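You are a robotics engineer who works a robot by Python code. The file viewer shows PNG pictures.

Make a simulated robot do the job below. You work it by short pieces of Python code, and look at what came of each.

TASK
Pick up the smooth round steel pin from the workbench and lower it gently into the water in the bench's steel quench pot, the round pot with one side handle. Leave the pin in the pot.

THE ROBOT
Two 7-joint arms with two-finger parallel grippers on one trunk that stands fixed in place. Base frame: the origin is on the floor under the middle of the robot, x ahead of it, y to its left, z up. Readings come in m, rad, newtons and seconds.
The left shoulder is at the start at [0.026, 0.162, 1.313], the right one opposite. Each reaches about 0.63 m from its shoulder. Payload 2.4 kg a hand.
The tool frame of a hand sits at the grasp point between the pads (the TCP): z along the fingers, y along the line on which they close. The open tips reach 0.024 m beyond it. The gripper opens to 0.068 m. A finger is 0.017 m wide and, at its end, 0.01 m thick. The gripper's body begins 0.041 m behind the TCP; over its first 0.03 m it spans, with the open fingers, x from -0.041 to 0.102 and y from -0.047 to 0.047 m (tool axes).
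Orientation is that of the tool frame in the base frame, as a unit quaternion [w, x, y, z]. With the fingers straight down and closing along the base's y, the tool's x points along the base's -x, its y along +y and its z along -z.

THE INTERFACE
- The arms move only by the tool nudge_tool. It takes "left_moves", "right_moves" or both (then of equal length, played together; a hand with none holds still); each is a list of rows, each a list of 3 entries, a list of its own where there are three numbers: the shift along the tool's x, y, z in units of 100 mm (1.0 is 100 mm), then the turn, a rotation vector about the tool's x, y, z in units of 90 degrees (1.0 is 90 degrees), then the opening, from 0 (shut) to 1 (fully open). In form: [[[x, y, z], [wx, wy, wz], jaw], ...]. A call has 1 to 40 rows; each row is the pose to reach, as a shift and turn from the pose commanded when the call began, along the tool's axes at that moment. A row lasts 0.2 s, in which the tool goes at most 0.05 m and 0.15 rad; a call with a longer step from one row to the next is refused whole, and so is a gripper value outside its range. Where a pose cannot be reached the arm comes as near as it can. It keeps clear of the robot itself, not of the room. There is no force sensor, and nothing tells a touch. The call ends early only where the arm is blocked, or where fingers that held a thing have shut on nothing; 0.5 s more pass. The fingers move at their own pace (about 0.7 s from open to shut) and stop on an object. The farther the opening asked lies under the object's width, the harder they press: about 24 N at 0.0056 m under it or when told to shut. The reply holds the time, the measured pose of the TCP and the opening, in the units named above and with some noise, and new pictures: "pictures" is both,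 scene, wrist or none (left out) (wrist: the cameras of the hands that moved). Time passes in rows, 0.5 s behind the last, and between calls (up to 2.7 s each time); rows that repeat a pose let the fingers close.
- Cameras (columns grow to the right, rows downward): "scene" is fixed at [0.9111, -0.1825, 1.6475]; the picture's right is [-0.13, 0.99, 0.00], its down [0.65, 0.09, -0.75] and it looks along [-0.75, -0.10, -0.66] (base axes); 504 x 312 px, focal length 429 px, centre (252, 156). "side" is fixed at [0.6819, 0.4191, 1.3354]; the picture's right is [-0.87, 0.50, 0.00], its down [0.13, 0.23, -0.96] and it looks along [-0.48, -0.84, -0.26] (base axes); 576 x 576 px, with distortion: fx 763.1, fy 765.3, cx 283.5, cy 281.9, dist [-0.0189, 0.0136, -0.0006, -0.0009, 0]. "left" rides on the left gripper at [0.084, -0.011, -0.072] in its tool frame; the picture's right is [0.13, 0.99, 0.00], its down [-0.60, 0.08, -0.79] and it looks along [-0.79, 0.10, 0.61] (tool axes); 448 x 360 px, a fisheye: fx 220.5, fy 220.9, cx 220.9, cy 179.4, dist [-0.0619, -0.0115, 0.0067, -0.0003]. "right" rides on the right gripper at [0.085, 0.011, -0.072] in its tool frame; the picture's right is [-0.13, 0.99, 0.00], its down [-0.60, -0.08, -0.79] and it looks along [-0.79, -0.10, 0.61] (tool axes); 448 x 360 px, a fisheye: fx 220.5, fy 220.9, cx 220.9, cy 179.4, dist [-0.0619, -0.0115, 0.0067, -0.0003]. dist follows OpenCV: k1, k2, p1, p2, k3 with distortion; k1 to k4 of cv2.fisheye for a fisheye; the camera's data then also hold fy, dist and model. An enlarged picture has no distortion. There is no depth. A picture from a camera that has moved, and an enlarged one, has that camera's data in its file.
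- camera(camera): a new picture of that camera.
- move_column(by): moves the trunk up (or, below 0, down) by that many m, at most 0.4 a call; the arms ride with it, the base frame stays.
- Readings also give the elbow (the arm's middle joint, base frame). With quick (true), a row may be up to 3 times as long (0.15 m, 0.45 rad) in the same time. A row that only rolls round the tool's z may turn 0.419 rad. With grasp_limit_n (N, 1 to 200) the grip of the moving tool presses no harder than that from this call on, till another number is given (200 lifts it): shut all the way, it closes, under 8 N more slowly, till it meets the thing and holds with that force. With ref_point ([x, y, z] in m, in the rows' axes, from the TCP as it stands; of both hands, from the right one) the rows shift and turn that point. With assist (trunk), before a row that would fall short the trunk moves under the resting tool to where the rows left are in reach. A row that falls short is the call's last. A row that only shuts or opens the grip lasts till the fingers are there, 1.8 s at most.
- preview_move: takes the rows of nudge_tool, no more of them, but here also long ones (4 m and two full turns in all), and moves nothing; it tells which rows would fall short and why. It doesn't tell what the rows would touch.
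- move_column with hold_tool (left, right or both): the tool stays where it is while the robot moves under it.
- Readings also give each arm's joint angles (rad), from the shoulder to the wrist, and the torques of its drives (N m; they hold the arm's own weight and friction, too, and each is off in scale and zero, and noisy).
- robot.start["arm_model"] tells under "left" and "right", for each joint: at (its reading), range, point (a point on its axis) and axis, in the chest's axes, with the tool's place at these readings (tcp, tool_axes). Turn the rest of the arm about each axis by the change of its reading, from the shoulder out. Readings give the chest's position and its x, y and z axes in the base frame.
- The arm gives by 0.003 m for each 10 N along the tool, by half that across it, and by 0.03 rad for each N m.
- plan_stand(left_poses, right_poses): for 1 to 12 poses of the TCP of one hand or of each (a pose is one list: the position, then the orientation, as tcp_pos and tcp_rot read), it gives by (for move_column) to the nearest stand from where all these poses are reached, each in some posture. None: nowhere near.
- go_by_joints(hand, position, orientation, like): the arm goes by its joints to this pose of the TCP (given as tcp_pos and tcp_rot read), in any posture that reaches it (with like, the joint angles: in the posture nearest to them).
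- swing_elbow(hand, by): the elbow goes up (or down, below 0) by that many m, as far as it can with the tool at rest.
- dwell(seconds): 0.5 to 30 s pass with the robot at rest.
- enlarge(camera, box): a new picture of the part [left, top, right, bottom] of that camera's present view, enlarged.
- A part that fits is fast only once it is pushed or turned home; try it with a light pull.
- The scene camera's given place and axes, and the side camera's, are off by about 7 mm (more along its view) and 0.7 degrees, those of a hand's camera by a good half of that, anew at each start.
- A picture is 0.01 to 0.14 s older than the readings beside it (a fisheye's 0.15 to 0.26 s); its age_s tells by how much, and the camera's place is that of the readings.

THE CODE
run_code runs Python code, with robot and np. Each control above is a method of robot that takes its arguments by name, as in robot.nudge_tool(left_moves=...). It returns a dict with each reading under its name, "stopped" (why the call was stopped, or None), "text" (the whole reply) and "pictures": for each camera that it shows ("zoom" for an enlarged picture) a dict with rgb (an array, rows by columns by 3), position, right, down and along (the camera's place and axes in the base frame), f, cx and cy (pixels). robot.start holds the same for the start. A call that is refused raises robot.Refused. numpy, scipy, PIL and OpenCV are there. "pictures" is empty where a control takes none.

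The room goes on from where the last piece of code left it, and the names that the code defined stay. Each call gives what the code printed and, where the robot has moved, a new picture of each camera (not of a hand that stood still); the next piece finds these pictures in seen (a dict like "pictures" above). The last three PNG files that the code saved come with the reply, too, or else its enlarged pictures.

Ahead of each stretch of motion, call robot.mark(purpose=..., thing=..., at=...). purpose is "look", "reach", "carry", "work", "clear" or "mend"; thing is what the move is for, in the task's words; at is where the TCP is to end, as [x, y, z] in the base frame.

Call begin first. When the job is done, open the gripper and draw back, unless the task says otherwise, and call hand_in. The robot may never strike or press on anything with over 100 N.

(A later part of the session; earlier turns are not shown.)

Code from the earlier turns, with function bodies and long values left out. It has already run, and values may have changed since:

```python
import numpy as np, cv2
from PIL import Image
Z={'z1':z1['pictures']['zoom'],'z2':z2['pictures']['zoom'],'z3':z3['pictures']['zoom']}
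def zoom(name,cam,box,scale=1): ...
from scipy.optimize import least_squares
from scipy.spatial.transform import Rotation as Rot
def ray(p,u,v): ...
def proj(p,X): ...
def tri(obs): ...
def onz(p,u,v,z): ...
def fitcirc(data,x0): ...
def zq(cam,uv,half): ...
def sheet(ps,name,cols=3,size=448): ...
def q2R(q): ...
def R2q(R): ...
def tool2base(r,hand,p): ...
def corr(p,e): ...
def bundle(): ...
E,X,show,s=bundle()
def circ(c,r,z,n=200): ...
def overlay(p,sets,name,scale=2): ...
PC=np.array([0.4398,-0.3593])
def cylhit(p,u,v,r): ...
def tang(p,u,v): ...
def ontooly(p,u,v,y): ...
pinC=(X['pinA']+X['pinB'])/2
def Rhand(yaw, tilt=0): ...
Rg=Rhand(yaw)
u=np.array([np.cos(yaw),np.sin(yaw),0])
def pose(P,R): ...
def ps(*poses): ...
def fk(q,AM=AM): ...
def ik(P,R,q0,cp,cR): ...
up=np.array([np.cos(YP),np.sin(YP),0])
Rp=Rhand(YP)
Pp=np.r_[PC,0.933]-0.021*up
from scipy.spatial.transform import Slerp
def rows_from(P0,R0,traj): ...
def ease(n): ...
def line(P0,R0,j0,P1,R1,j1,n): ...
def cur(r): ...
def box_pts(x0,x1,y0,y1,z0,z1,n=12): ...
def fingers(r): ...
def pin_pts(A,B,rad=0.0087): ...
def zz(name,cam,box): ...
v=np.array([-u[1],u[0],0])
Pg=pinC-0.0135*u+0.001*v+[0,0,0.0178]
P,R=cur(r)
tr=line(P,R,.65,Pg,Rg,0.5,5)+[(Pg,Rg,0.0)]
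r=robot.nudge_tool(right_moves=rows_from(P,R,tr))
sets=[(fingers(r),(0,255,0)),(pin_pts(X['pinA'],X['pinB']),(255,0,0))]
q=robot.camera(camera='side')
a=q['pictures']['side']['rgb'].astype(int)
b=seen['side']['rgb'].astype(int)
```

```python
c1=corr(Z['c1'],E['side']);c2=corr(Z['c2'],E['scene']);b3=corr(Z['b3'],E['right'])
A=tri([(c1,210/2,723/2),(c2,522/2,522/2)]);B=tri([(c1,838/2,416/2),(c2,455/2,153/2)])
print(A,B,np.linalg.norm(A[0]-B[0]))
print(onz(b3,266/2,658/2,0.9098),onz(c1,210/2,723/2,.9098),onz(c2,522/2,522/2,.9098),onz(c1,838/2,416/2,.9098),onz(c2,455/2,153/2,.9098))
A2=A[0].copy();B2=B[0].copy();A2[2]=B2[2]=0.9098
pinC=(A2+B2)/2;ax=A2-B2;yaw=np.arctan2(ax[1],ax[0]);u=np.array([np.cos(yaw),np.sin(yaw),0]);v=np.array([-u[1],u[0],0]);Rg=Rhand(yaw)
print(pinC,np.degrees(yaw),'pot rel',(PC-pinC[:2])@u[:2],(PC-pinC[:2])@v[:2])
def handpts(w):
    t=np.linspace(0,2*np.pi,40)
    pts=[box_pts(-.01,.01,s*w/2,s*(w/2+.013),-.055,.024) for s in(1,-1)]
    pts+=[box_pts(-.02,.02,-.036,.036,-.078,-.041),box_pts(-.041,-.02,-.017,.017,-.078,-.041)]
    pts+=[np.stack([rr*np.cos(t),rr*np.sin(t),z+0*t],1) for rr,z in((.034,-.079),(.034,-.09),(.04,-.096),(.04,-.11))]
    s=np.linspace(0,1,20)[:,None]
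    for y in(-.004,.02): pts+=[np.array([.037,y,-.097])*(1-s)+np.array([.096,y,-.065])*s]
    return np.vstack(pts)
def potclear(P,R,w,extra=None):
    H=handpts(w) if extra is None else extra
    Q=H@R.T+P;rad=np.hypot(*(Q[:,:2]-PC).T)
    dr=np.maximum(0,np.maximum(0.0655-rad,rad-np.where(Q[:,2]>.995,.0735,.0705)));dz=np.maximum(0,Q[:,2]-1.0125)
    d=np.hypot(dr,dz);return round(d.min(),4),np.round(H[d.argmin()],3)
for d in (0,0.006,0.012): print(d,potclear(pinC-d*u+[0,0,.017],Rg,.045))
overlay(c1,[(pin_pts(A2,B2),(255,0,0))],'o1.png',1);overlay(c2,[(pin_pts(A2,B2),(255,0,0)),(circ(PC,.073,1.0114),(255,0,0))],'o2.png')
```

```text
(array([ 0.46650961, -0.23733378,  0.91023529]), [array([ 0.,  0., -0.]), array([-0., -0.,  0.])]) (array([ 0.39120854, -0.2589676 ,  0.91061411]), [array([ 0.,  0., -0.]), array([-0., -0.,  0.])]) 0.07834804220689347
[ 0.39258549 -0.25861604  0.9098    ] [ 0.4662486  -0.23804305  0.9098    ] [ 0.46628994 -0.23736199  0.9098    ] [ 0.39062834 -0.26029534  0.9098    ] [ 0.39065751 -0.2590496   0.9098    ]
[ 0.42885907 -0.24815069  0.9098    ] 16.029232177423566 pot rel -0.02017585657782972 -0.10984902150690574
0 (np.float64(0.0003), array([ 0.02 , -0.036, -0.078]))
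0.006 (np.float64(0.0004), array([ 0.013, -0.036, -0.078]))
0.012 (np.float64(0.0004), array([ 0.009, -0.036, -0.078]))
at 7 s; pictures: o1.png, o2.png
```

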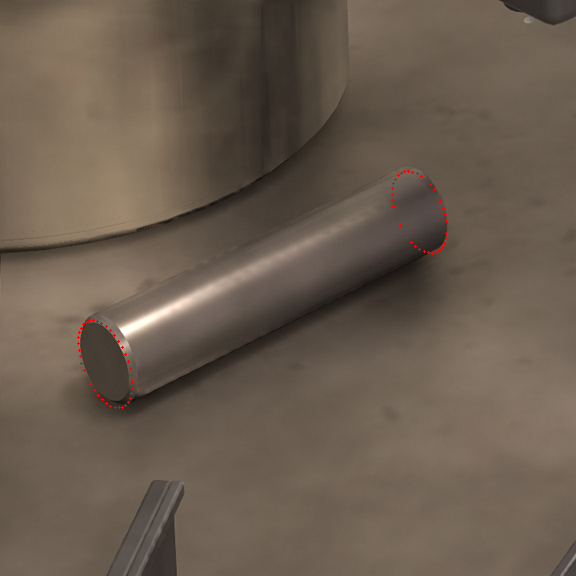

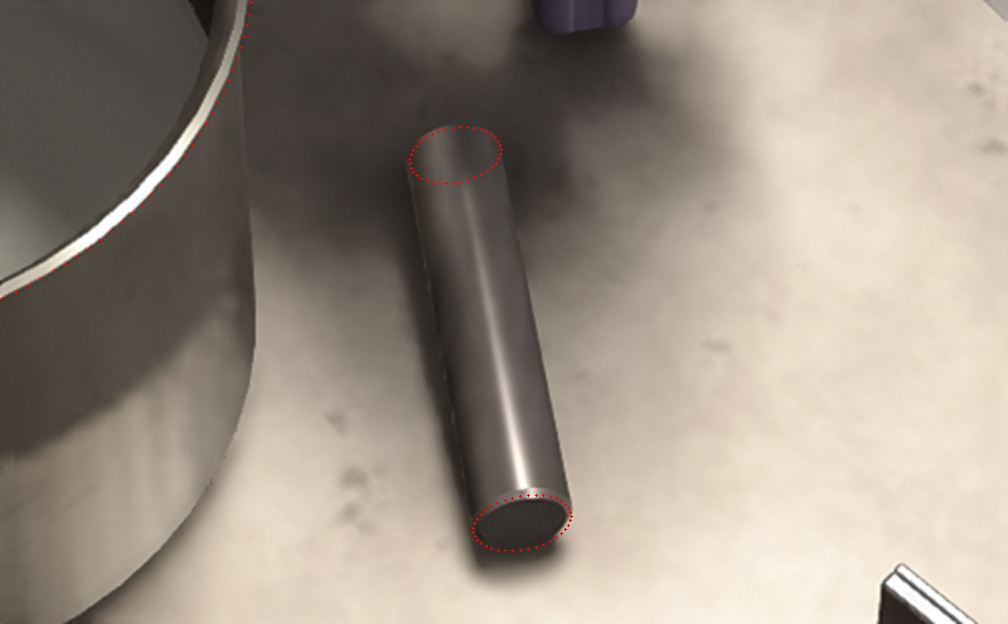

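```python
lean=np.radians(6)
Rg2=Rot.from_rotvec(-lean*u).as_matrix()@Rg
zt=Rg2[:,2];print(zt,zt@v)
Pg2=pinC-0.012*u+0.0007*v+[0,0,0.0002]-0.0185*zt
Ppre=Pg2-0.03*zt
print(Pg2,potclear(Pg2,Rg2,.031),potclear(Ppre,Rg2,.04),(handpts(.03)@Rg2.T+Pg2)[:,2].min())
def bez(C,s):
    C=[np.array(c,float) for c in C]
    while len(C)>1: C=[a*(1-s)+b*s for a,b in zip(C,C[1:])]
    return C[0]
P,R=cur(r)
sl=Slerp([0,1],Rot.from_matrix([R,Rg2]))
tr=[(bez([P,P+[0,0,.04],Ppre+[0,0,.012]-.01*u,Ppre],s),sl(s).as_matrix(),0.58) for s in ease(7)]
for a,b,j in tr: print(np.round(a,4),potclear(a,b,.04)[0])
pv=robot.preview_move(right_moves=rows_from(P,R,tr+[(Pg2,Rg2,.5),(Pg2+[0,0,.125],Rg2,.5),(Pp+[0,0,.125],Rp,.5),(Pp,Rp,.5)]))['text'];print(pv)
assert zt@v<0 and 'every row' in pv and min(potclear(a,b,.04)[0] for a,b,j in tr)>0.006
robot.mark(purpose='mend',thing='smooth round steel pin',at=[float(a) for a in Pg2])
r=robot.nudge_tool(right_moves=rows_from(P,R,tr));print(r['text']);print(Ppre)
sets=[(fingers(r),(0,255,0)),(pin_pts(A2,B2),(255,0,0)),(circ(PC,.073,1.0114),(255,0,0))]
overlay(zz('d1','side',[110,390,240,520]),sets,'o1.png')
overlay(zz('d2','scene',[190,200,335,295]),sets,'o2.png')
overlay(zz('d3','right',[135,65,305,245]),sets,'o3.png')
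```

```text
[ 0.02886321 -0.1004645  -0.9945219 ] -0.10452846326765346
[ 0.41659836 -0.24893285  0.92839866] (np.float64(0.0105), array([ 0.009, -0.036, -0.041])) (np.float64(0.0098), array([ 0.008, -0.033,  0.024])) 0.9016033326039802
[ 0.3465 -0.2416  0.9347] 0.0363
[ 0.3522 -0.2422  0.9479] 0.0331
[ 0.3672 -0.2438  0.9594] 0.0249
[ 0.3877 -0.2456  0.9645] 0.0169
[ 0.4049 -0.2465  0.9636] 0.0121
[ 0.4137 -0.2463  0.9601] 0.0101
[ 0.4157 -0.2459  0.9582] 0.0098
every row is in reach
clock: 9.1
left_tcp_pos: [0.3732, -0.0557, 1.1529]
left_tcp_rot: [-0.001, 0.0, 1.0, 0.002]
left_gripper_width: 0.068
left_joint angles: [2.014, -0.101, -1.222, 0.935, 1.686, -2.023, 1.126]
left_joint torques: [8.51, 0.72, 2.02, -0.3, 0.02, -0.02, -0.01]
left_elbow: [0.2579, 0.1151, 1.223]
right_tcp_pos: [0.4164, -0.2445, 0.9566]
right_tcp_rot: [0.005, -0.139, 0.989, -0.048]
right_gripper_width: 0.0391
right_joint angles: [1.295, 0.841, -1.049, 1.52, 1.215, -1.826, 0.283]
right_joint torques: [7.35, 1.69, 4.07, 0.96, -0.11, 0.02, 0.06]
right_elbow: [0.2111, -0.3221, 1.0834]
right joints allow a turn about the tool's z of: [2.793, -3.316]
trunk travel left (down, up): [-0.346, 0.503]
chest position: [0.0284, -0.0012, 1.1332]
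chest axes: [[0.9956, 0.0002, -0.0937], [0.0, 1.0, 0.0019], [0.0937, -0.0019, 0.9956]]
[ 0.41573247 -0.24591891  0.95823431]
at 9 s; pictures: scene, right, side, o1.png, o2.png, o3.png
```

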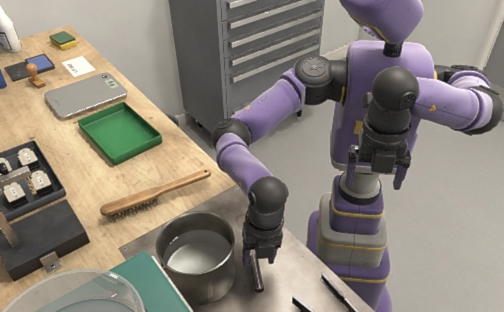

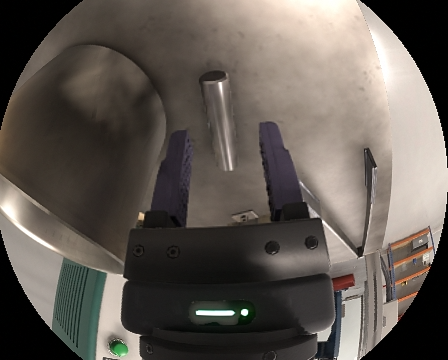

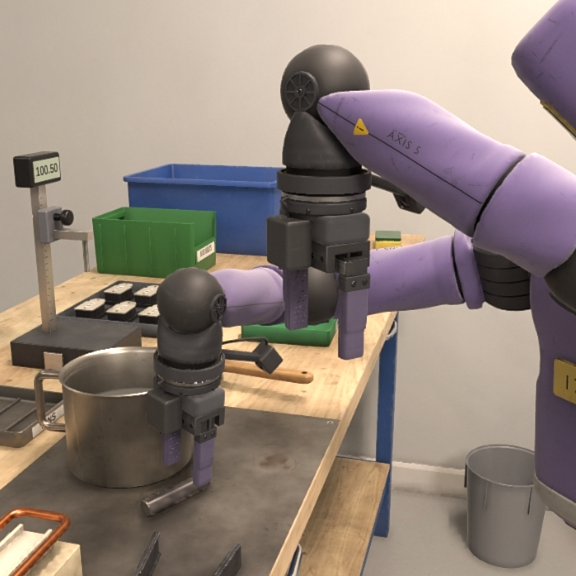

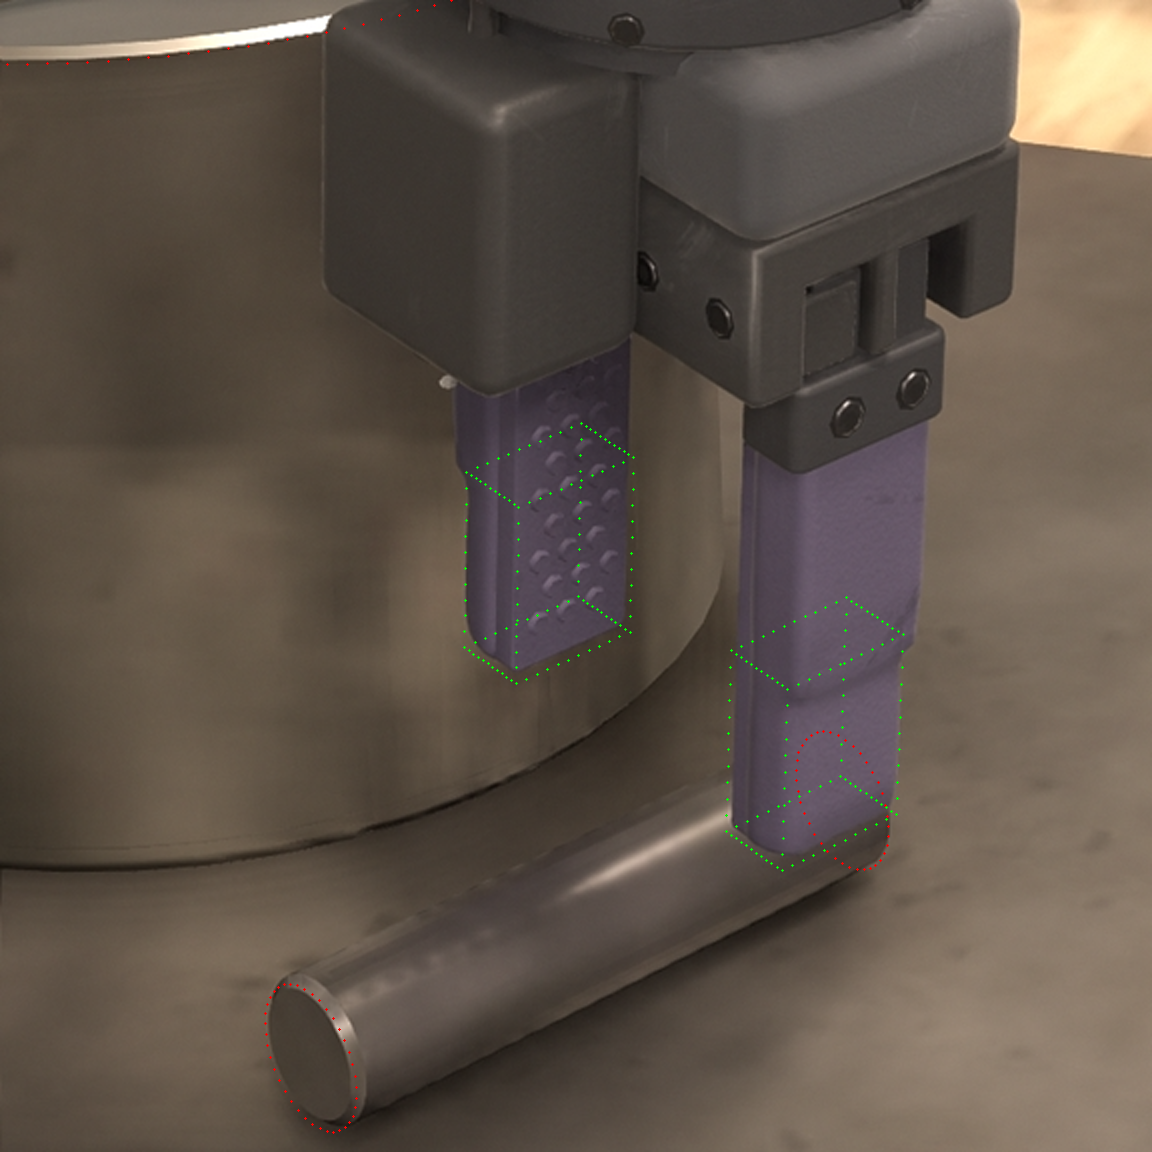

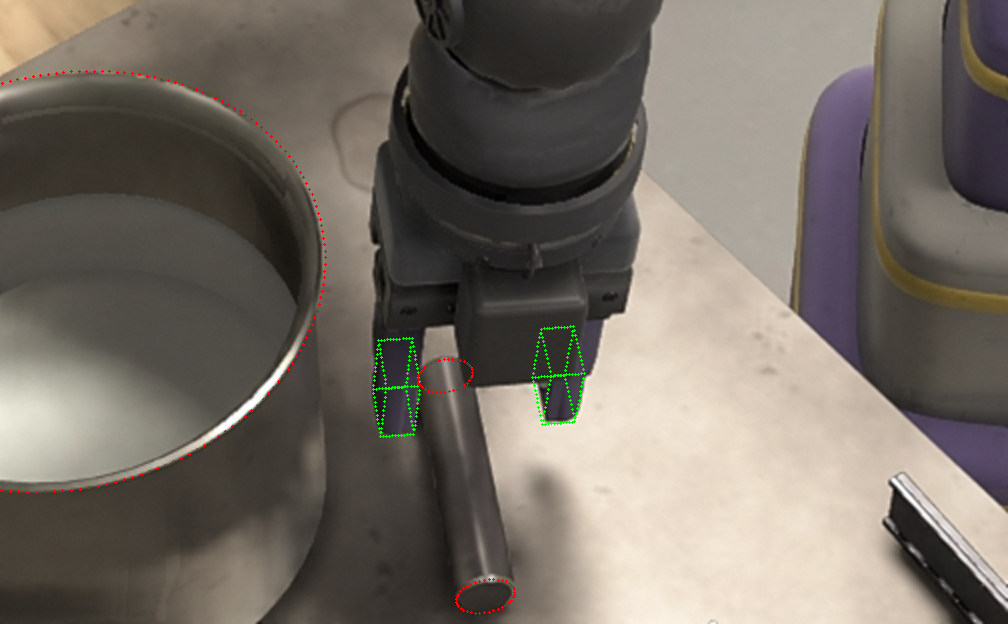

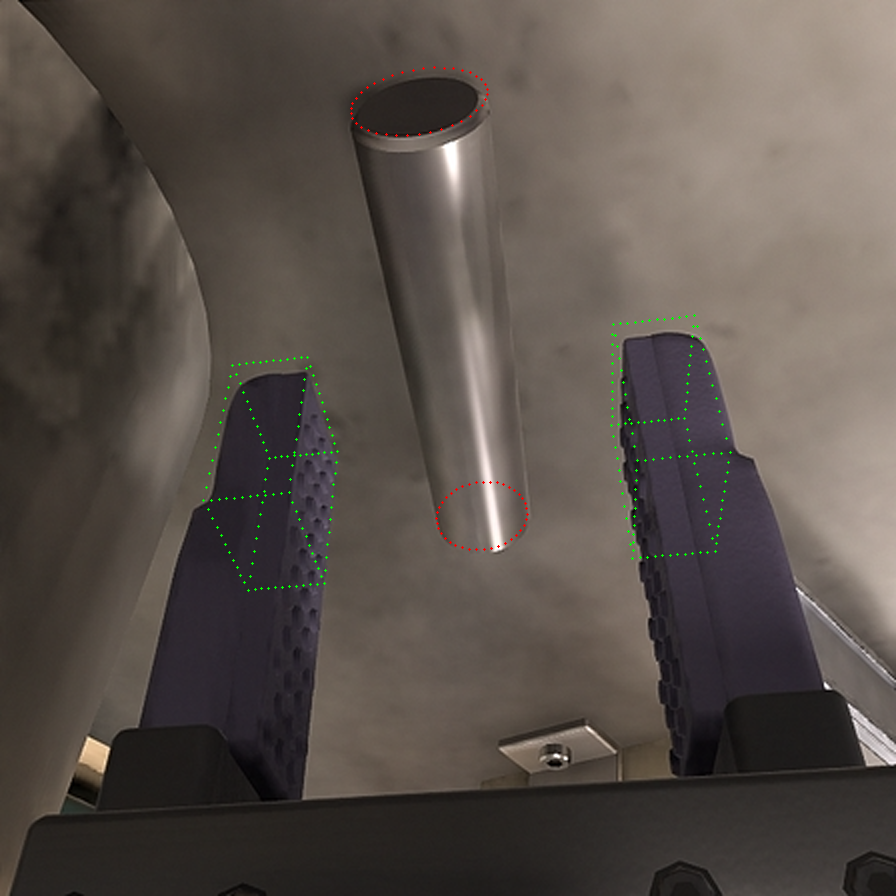

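```python
robot.mark(purpose='mend',thing='smooth round steel pin',at=[float(a) for a in Pg2])
rows=[[[0,-0.008*s,0.298*s],[0,0,0],0.58-0.14*s] for s in ease(4)]+[[[0,-0.008,0.298],[0,0,0],0.0]]
r=robot.nudge_tool(right_moves=[[[float(a) for a in x],y,float(j)] for x,y,j in rows],grasp_limit_n=16);print(r['text']);print(Pg2)
r3=r
sets=[(fingers(r),(0,255,0)),(pin_pts(A2,B2),(255,0,0)),(circ(PC,.073,1.0114),(255,0,0))]
overlay(zz('e1','side',[120,420,240,540]),sets,'o1.png')
overlay(zz('e2','scene',[190,200,335,295]),sets,'o2.png')
overlay(zz('e3','right',[135,65,305,245]),sets,'o3.png')
```

```text
clock: 11.1
left_tcp_pos: [0.3733, -0.0558, 1.1529]
left_tcp_rot: [-0.001, 0.0, 1.0, 0.002]
left_gripper_width: 0.068
left_joint angles: [2.014, -0.101, -1.222, 0.934, 1.686, -2.023, 1.126]
left_joint torques: [8.92, 1.97, 2.5, 0.22, 0.05, -0.03, 0.08]
left_elbow: [0.2579, 0.1151, 1.223]
right_tcp_pos: [0.4155, -0.2468, 0.9267]
right_tcp_rot: [0.007, -0.138, 0.989, -0.048]
right_gripper_width: 0.0174
right_joint angles: [1.227, 0.846, -1.065, 1.504, 1.175, -1.742, 0.269]
right_joint torques: [7.65, 1.24, 4.05, 0.75, 0.14, -0.23, -0.03]
right_elbow: [0.2075, -0.3239, 1.0691]
right joints allow a turn about the tool's z of: [2.967, -3.316]
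trunk travel left (down, up): [-0.346, 0.503]
chest position: [0.0283, -0.0014, 1.1332]
chest axes: [[0.9956, 0.0002, -0.0936], [0.0, 1.0, 0.0021], [0.0936, -0.0021, 0.9956]]
[ 0.41659836 -0.24893285  0.92839866]
at 11 s; pictures: scene, right, side, o1.png, o2.png, o3.png
```

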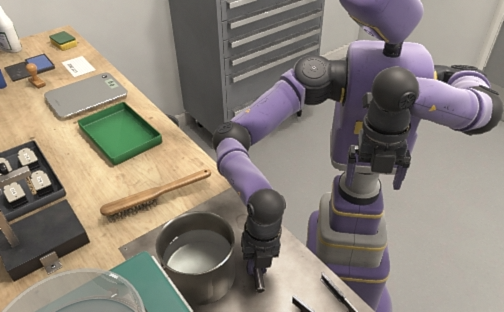

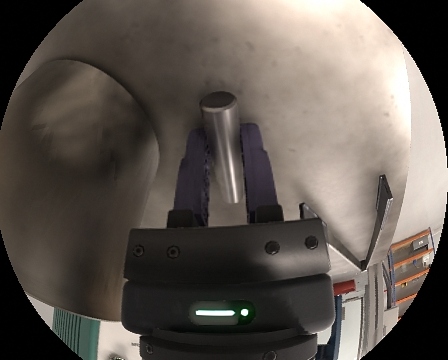

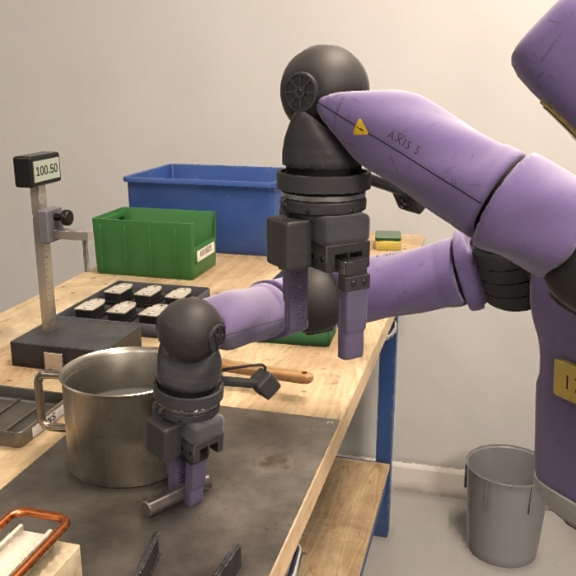

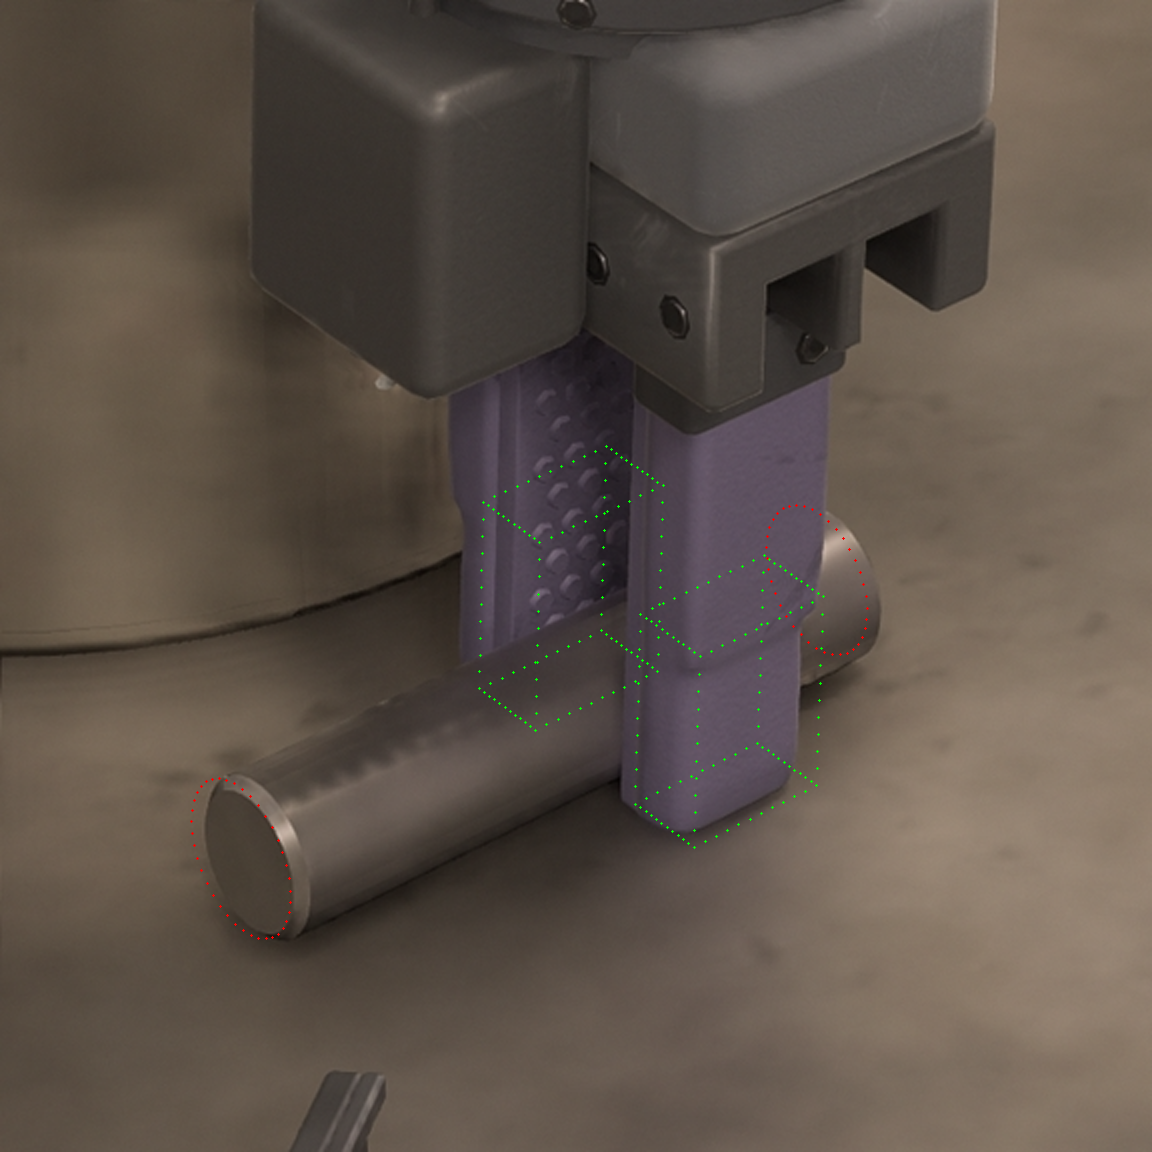

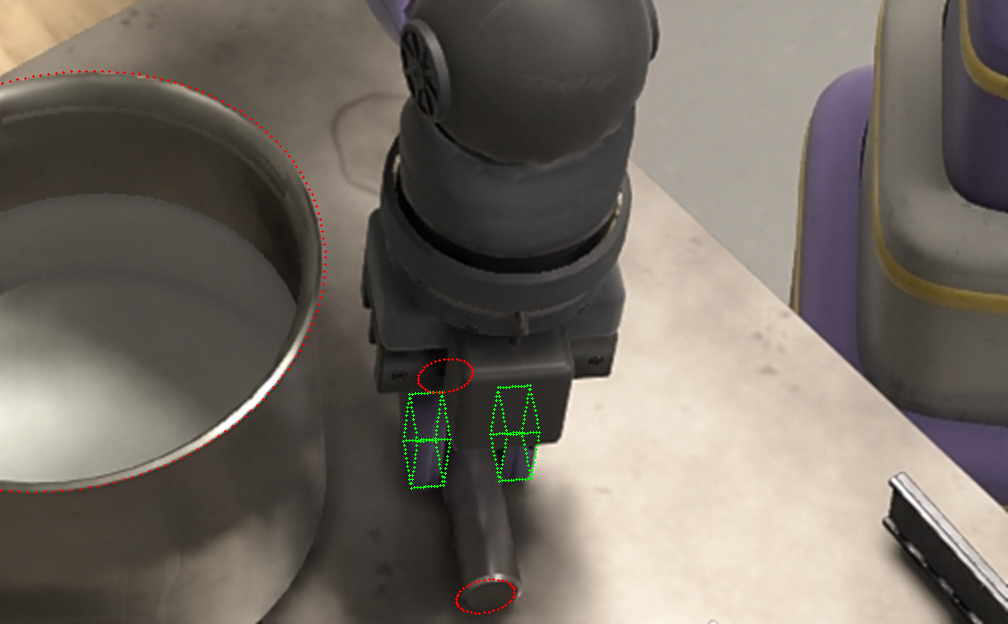

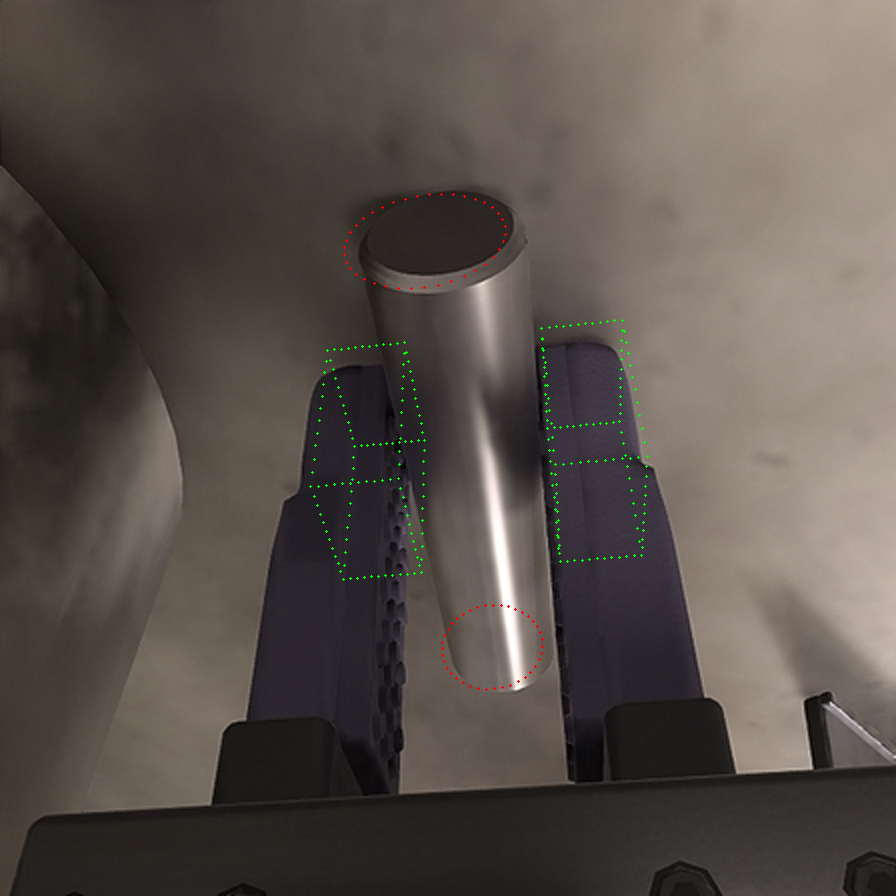

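```python
P,R=cur(r)
PINT=pin_pts(np.array([.028,0,.0175]),np.array([-.051,0,.0175]),.009)
PINT=np.vstack([PINT[:40]*(1-s)+PINT[40:]*s for s in np.linspace(0,1,12)])
Pp=np.r_[PC,0.933]-0.019*up
Pab=np.r_[Pp[:2],1.05]
Rc=Slerp([0,1],Rot.from_matrix([R,Rg2]))(0.5).as_matrix();Pc=(P+Pg2)/2
sl=Slerp([0,1],Rot.from_matrix([Rc,Rp]))
def sm(x): x=np.clip(x,0,1);return x*x*(3-2*x)
C=[Pc,Pc-0.08*zt,Pc-0.15*zt,Pc-0.165*zt,Pab+[0,0.015,0.025],Pab]
tr=[(bez(C,s),sl(sm((s-0.25)/0.75)).as_matrix(),0.0) for s in ease(18)]
for a,b,j in tr: print(np.round(a,4),potclear(a,b,.018)[0],potclear(a,b,0,PINT)[0])
print('in pot',potclear(Pp,Rp,.03),potclear(Pp,Rp,0,PINT))
rows=rows_from(Pc,Rc,tr)
pv=robot.preview_move(right_moves=rows+rows_from(Pc,Rc,[(Pp,Rp,0)]))['text'];print(pv)
st_=np.array([x[1] for x in rows])*np.pi/2;print(np.linalg.norm(np.diff(st_,axis=0),axis=1).max())
assert 'every row' in pv and min(min(potclear(a,b,.018)[0],potclear(a,b,0,PINT)[0]) for a,b,j in tr)>0.009
robot.mark(purpose='carry',thing='smooth round steel pin',at=[float(a) for a in Pp])
r=robot.nudge_tool(right_moves=rows,grasp_limit_n=22);print(r['text']);print(Pab)
r4=r;P,R=cur(r)
sets=[(fingers(r),(0,255,0)),(np.vstack([PINT[:40],PINT[-40:]])@R.T+P,(255,0,0)),(circ(PC,.073,1.0114),(255,0,0))]
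overlay(zz('f1','side',[30,230,230,430]),sets,'o1.png')
overlay(zz('f2','scene',[125,185,270,280]),sets,'o2.png')
overlay(zz('f3','right',[115,45,325,245]),sets+[(circ(PC,.067,.962),(0,255,255))],'o3.png')
```

```text
[ 0.4159 -0.2475  0.9311] 0.0118 0.0328
[ 0.4157 -0.2465  0.9411] 0.0118 0.0338
[ 0.4152 -0.245   0.9563] 0.0115 0.0354
[ 0.4147 -0.2432  0.9754] 0.0152 0.0373
[ 0.4141 -0.2415  0.9965] 0.0248 0.0391
[ 0.4136 -0.2406  1.0177] 0.0235 0.037
[ 0.4134 -0.2417  1.0371] 0.0229 0.0369
[ 0.4135 -0.2457  1.0531] 0.0266 0.0385
[ 0.4141 -0.2538  1.0647] 0.0318 0.0388
[ 0.4152 -0.266   1.0716] 0.0364 0.0367
[ 0.4166 -0.2817  1.0741] 0.0379 0.0353
[ 0.4183 -0.2993  1.0728] 0.0359 0.0338
[ 0.4199 -0.3165  1.0691] 0.0322 0.0299
[ 0.4212 -0.331   1.064 ] 0.029 0.0257
[ 0.4221 -0.3415  1.0587] 0.0298 0.0237
[ 0.4225 -0.3477  1.0542] 0.0313 0.0226
[ 0.4226 -0.3505  1.0511] 0.032 0.0218
[ 0.4226 -0.3512  1.05  ] 0.0321 0.0215
in pot (np.float64(0.0072), array([ 0.059, -0.004, -0.085])) (np.float64(0.0176), array([0.028, 0.009, 0.018]))
every row is in reach
0.11693796030497351
clock: 15.7
left_tcp_pos: [0.3733, -0.0559, 1.153]
left_tcp_rot: [-0.001, 0.0, 1.0, 0.002]
left_gripper_width: 0.068
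left_joint angles: [2.014, -0.098, -1.222, 0.939, 1.688, -2.023, 1.127]
left_joint torques: [8.7, 1.55, 2.28, -0.12, 0.02, -0.03, -0.02]
left_elbow: [0.2611, 0.1149, 1.2199]
right_tcp_pos: [0.4234, -0.3529, 1.0501]
right_tcp_rot: [0.0, 0.215, 0.977, 0.0]
right_gripper_width: 0.0176
right_joint angles: [1.848, 0.935, -1.492, 1.014, 1.541, -1.822, 0.511]
right_joint torques: [8.7, -1.27, 4.05, -0.07, 0.1, -0.09, -0.04]
right_elbow: [0.2008, -0.3405, 1.1662]
right joints allow a turn about the tool's z of: [2.443, -3.491]
trunk travel left (down, up): [-0.346, 0.503]
chest position: [0.0286, -0.0035, 1.133]
chest axes: [[0.9956, 0.0002, -0.0938], [0.0, 1.0, 0.0026], [0.0938, -0.0026, 0.9956]]
[ 0.42260972 -0.35120715  1.05      ]
at 16 s; pictures: scene, right, side, o1.png, o2.png, o3.png
```

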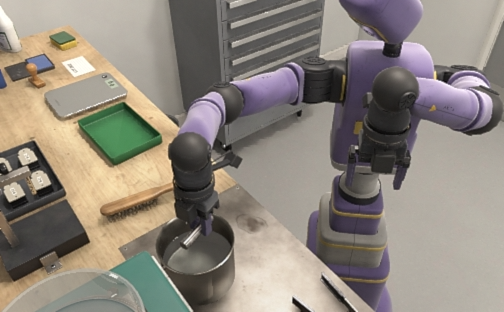

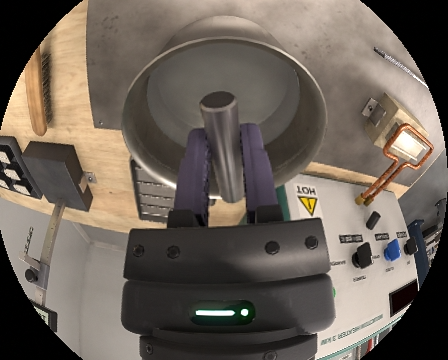

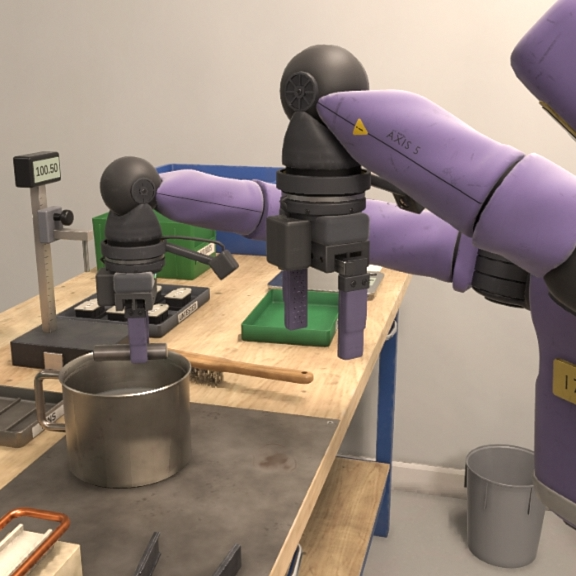

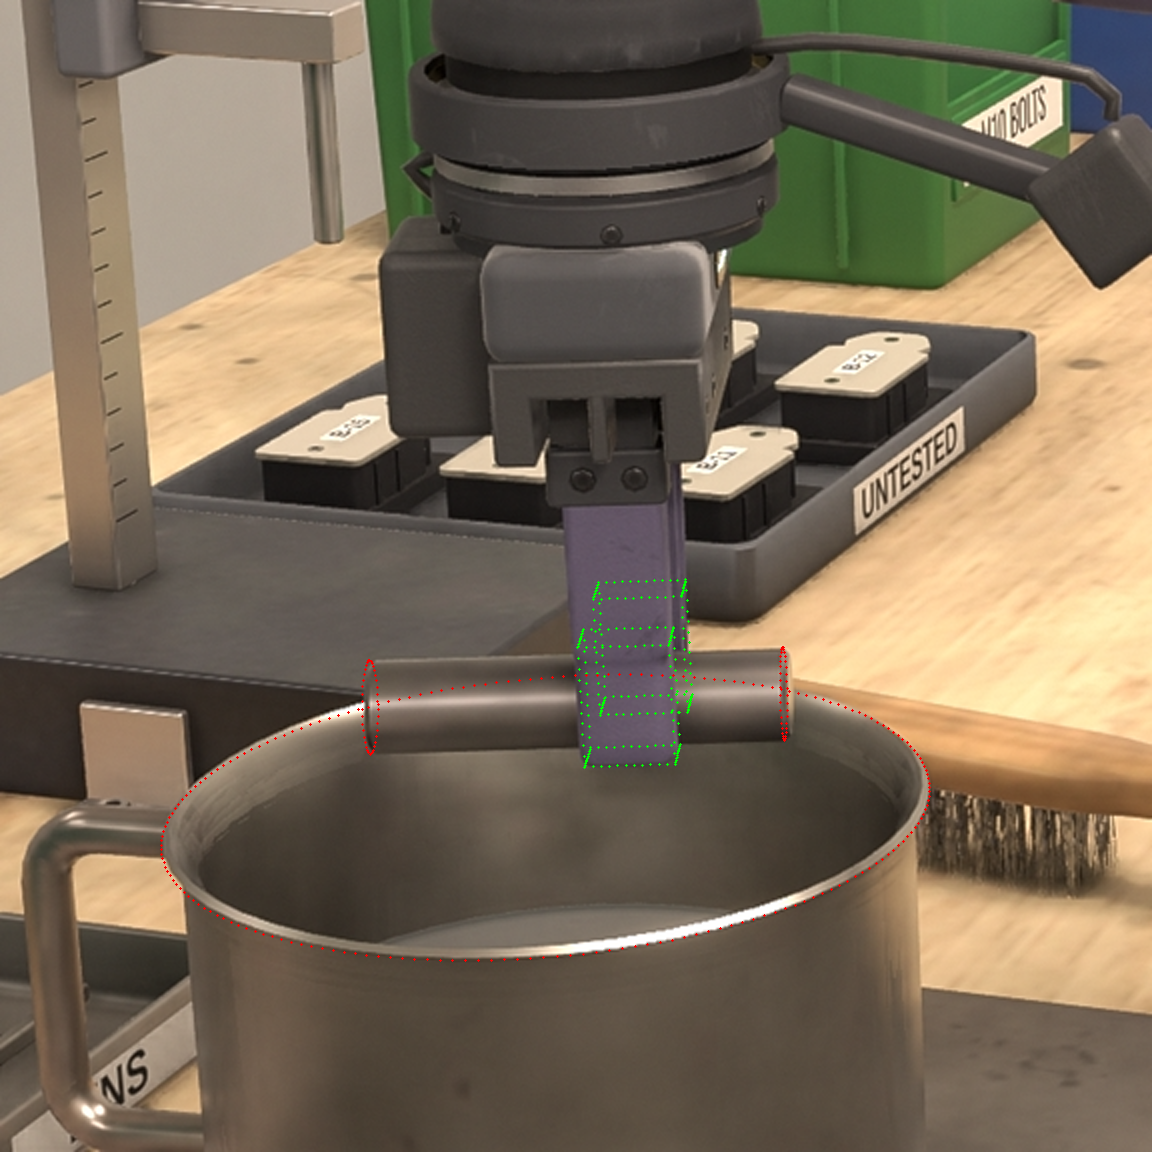

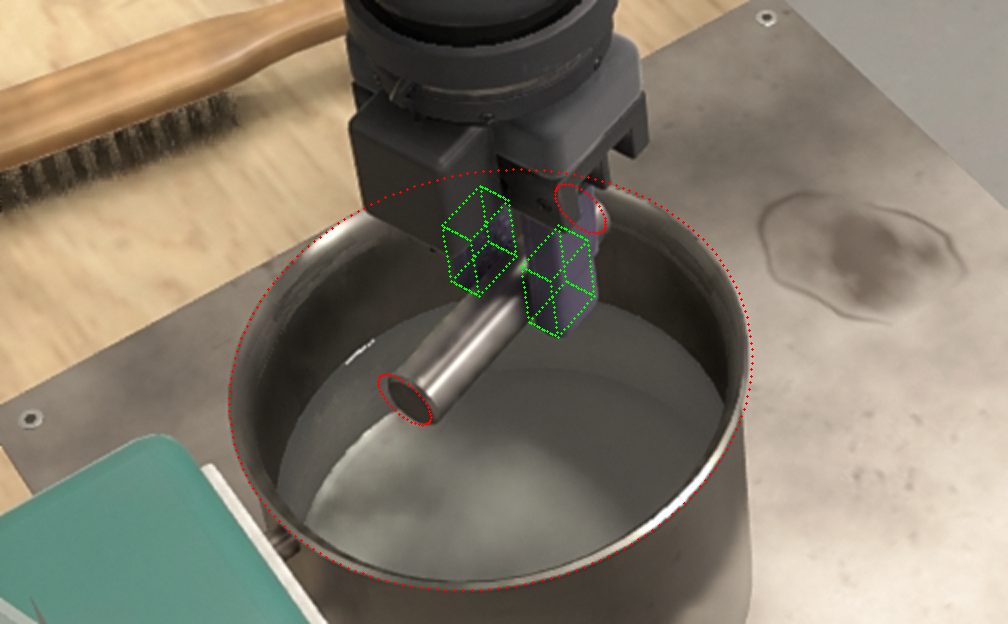

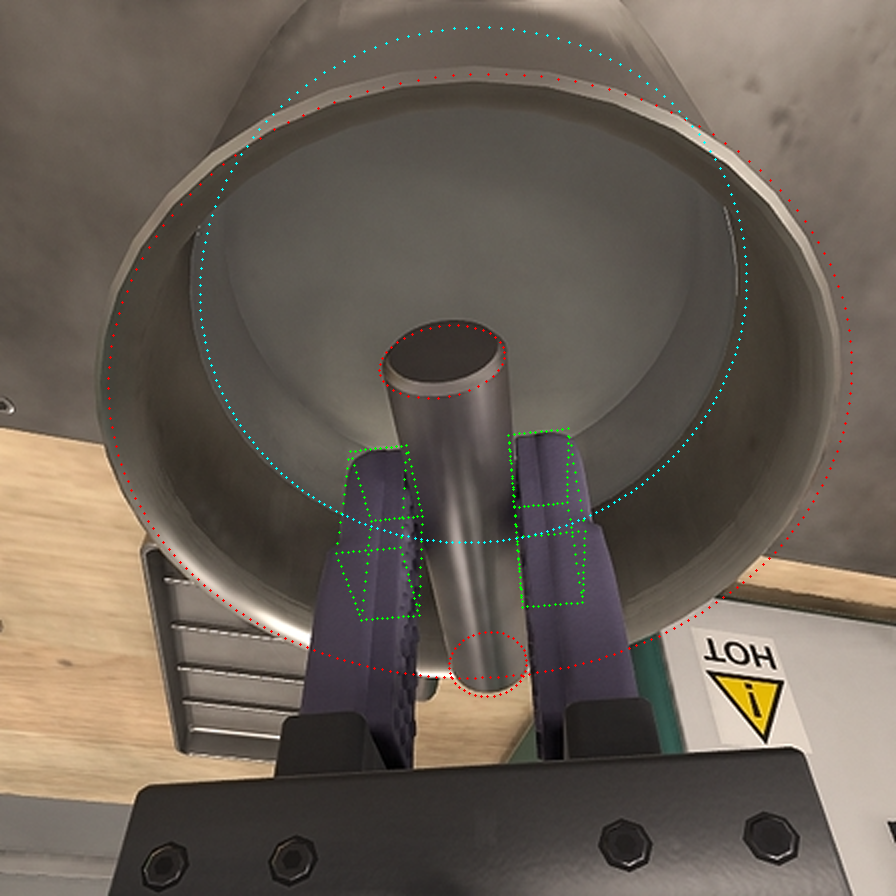

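```python
Z['f3c']=f3=corr(Z['f3'],E['right']);f1=corr(Z['f1'],E['side']);f2=corr(Z['f2'],E['scene'])
P0,R0=cur(r4)
for n,a,b,y in [('stalk root',785,122,.005),('stalk mid',900,160,.008),('stalk end',1030,202,.011),('cam front',1030,190,.022),('cam low',1101,288,.022),('body',706,461,.035),('body-',497,464,.035),('box',390,433,.016),('flange',776,215,0),('pin far low',370,753,0),('pin near low',785,741,0),('pin far top',370,660,0),('pin near top',785,648,0)]:
    print(n,ontooly(f1,a/2,b/2,y))
c,res=fitcirc({'f3c':[(a/2,b/2) for a,b in [(95,375),(478,66),(843,360),(200,163),(720,150),(200,585),(720,592),(430,677),(130,490),(810,485)]]},np.array([.44,-.359,1.0114,.073]));print(c,res)
pts=np.array([onz(f3,a/2,b/2,1.0114) for a,b in [(95,375),(478,66),(843,360),(200,163),(720,150),(200,585),(720,592),(430,677)]])
s=least_squares(lambda x:np.hypot(*(pts[:,:2]-x[:2]).T)-x[2],[.44,-.36,.07]);print(s.x,np.round(s.fun,4),'tool',R0.T@(np.r_[s.x[:2],1.05]-P0))
g=cv2.cvtColor(Z['f3']['rgb'],cv2.COLOR_RGB2GRAY).astype(float);g=cv2.GaussianBlur(g,(0,0),1)
Image.fromarray(cv2.resize(np.clip((g-60)*4,0,255).astype(np.uint8),None,fx=2,fy=2,interpolation=cv2.INTER_CUBIC)).save('o3.png')
def refr(p,a,b,z,n=1.33,zw=.962):
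    o,d=ray(p,a,b);W=o+d*(zw-o[2])/d[2];h=d[:2]/n;d2=np.r_[h,-np.sqrt(1-h@h)];return W+d2*(z-zw)/d2[2]
for n,z in((1,.905),(1,.925),(1.33,.905)):
    print(n,z,[round(float(np.linalg.norm(refr(f3,a/2,b/2,z,n)[:2]-s.x[:2])),4) for a,b in [(225,270),(262,370),(330,437),(695,240),(668,345),(600,418)]],
      [round(float(np.linalg.norm(refr(f2,a/2,b/2,z,n)[:2]-PC)),4) for a,b in [(308,520),(360,440),(550,368),(680,402)]])
```

```text
stalk root [ 0.0337  0.005  -0.0974]
stalk mid [ 0.0548  0.008  -0.0903]
stalk end [ 0.0788  0.011  -0.0824]
cam front [ 0.079   0.022  -0.0874]
cam low [ 0.0916  0.022  -0.0684]
body [ 0.0188  0.035  -0.0411]
body- [-0.0188  0.035  -0.0417]
box [-0.0408  0.016  -0.0423]
flange [ 0.0309  0.     -0.0783]
pin far low [-0.0516  0.      0.027 ]
pin near low [0.0279 0.     0.0274]
pin far top [-0.0503  0.      0.008 ]
pin near top [0.0287 0.     0.0082]
[ 3.50110323e-01 -3.09718474e-01  1.12306305e+00 -4.29180644e-04] [-0. -0. -0. -0.  0.  0. -0. -0.  0. -0.]
[ 0.4382799  -0.36077411  0.07300911] [ 0.0001  0.0003  0.0003  0.0003 -0.0005 -0.0008 -0.0004  0.0007] tool [-1.68107933e-02 -9.00215823e-04  1.00000000e-04]
1 0.905 [0.0736, 0.0802, 0.0849, 0.0707, 0.0772, 0.0801] [0.0741, 0.0788, 0.0811, 0.08]
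1 0.925 [0.0672, 0.0689, 0.07, 0.065, 0.0666, 0.0658] [0.0662, 0.066, 0.0658, 0.0691]
1.33 0.905 [0.0681, 0.0699, 0.0706, 0.0658, 0.0676, 0.0665] [0.0667, 0.0667, 0.0665, 0.0698]
at 16 s; pictures: o3.png
```

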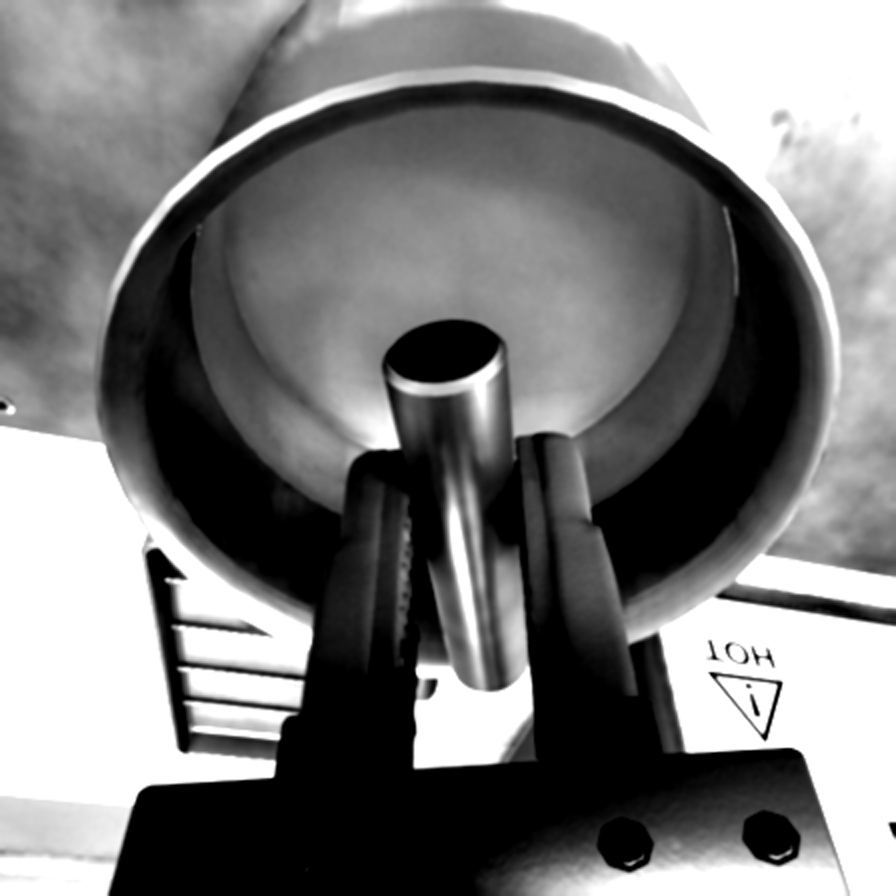

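```python
robot.mark(purpose='carry',thing='smooth round steel pin',at=[0.4202,-0.3521,0.933])
steps=np.array([4,10,14,14,12,9,7,6,6,5,4,3])/1000;dz=np.cumsum(steps);print(dz[-1])
rows=[[[0.03*float(sm(d/0.045)),-0.009*float(sm(d/0.045)),float(d*10)],[0,0,0],0.0] for d in dz]
pv=robot.preview_move(right_moves=rows+[[[.03,-.009,1.2],[0,0,0],0.0]])['text'];print(pv);assert 'every row' in pv
r=robot.nudge_tool(right_moves=rows);print(r['text'])
r5=r;P,R=cur(r)
PINE=np.vstack([PINT[:40],PINT[-40:]])
sets=[(fingers(r),(0,255,0)),(PINE@R.T+P,(255,0,0)),(circ(PC,.073,1.0114),(255,0,0))]
overlay(zz('h1','side',[50,270,260,480]),sets[2:],'o1.png')
overlay(zz('h2','scene',[145,215,245,280]),sets,'o2.png')
```

```text
0.09400000000000003
every row is in reach
clock: 18.6
left_tcp_pos: [0.3733, -0.0559, 1.1529]
left_tcp_rot: [-0.001, 0.0, 1.0, 0.002]
left_gripper_width: 0.068
left_joint angles: [2.014, -0.098, -1.222, 0.937, 1.688, -2.023, 1.126]
left_joint torques: [8.76, 1.22, 2.12, -0.28, 0.04, -0.01, -0.01]
left_elbow: [0.2611, 0.1149, 1.2199]
right_tcp_pos: [0.4185, -0.3504, 0.9551]
right_tcp_rot: [-0.001, 0.214, 0.977, 0.0]
right_gripper_width: 0.0176
right_joint angles: [1.593, 1.009, -1.492, 1.138, 1.527, -1.574, 0.56]
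right_joint torques: [8.54, 0.49, 4.16, 0.21, 0.0, -0.04, 0.04]
right_elbow: [0.1944, -0.352, 1.1235]
right joints allow a turn about the tool's z of: [2.443, -3.491]
trunk travel left (down, up): [-0.346, 0.503]
chest position: [0.0285, -0.0035, 1.133]
chest axes: [[0.9956, 0.0002, -0.0938], [0.0, 1.0, 0.0027], [0.0938, -0.0027, 0.9956]]
at 19 s; pictures: scene, right, side, o1.png, o2.png
```

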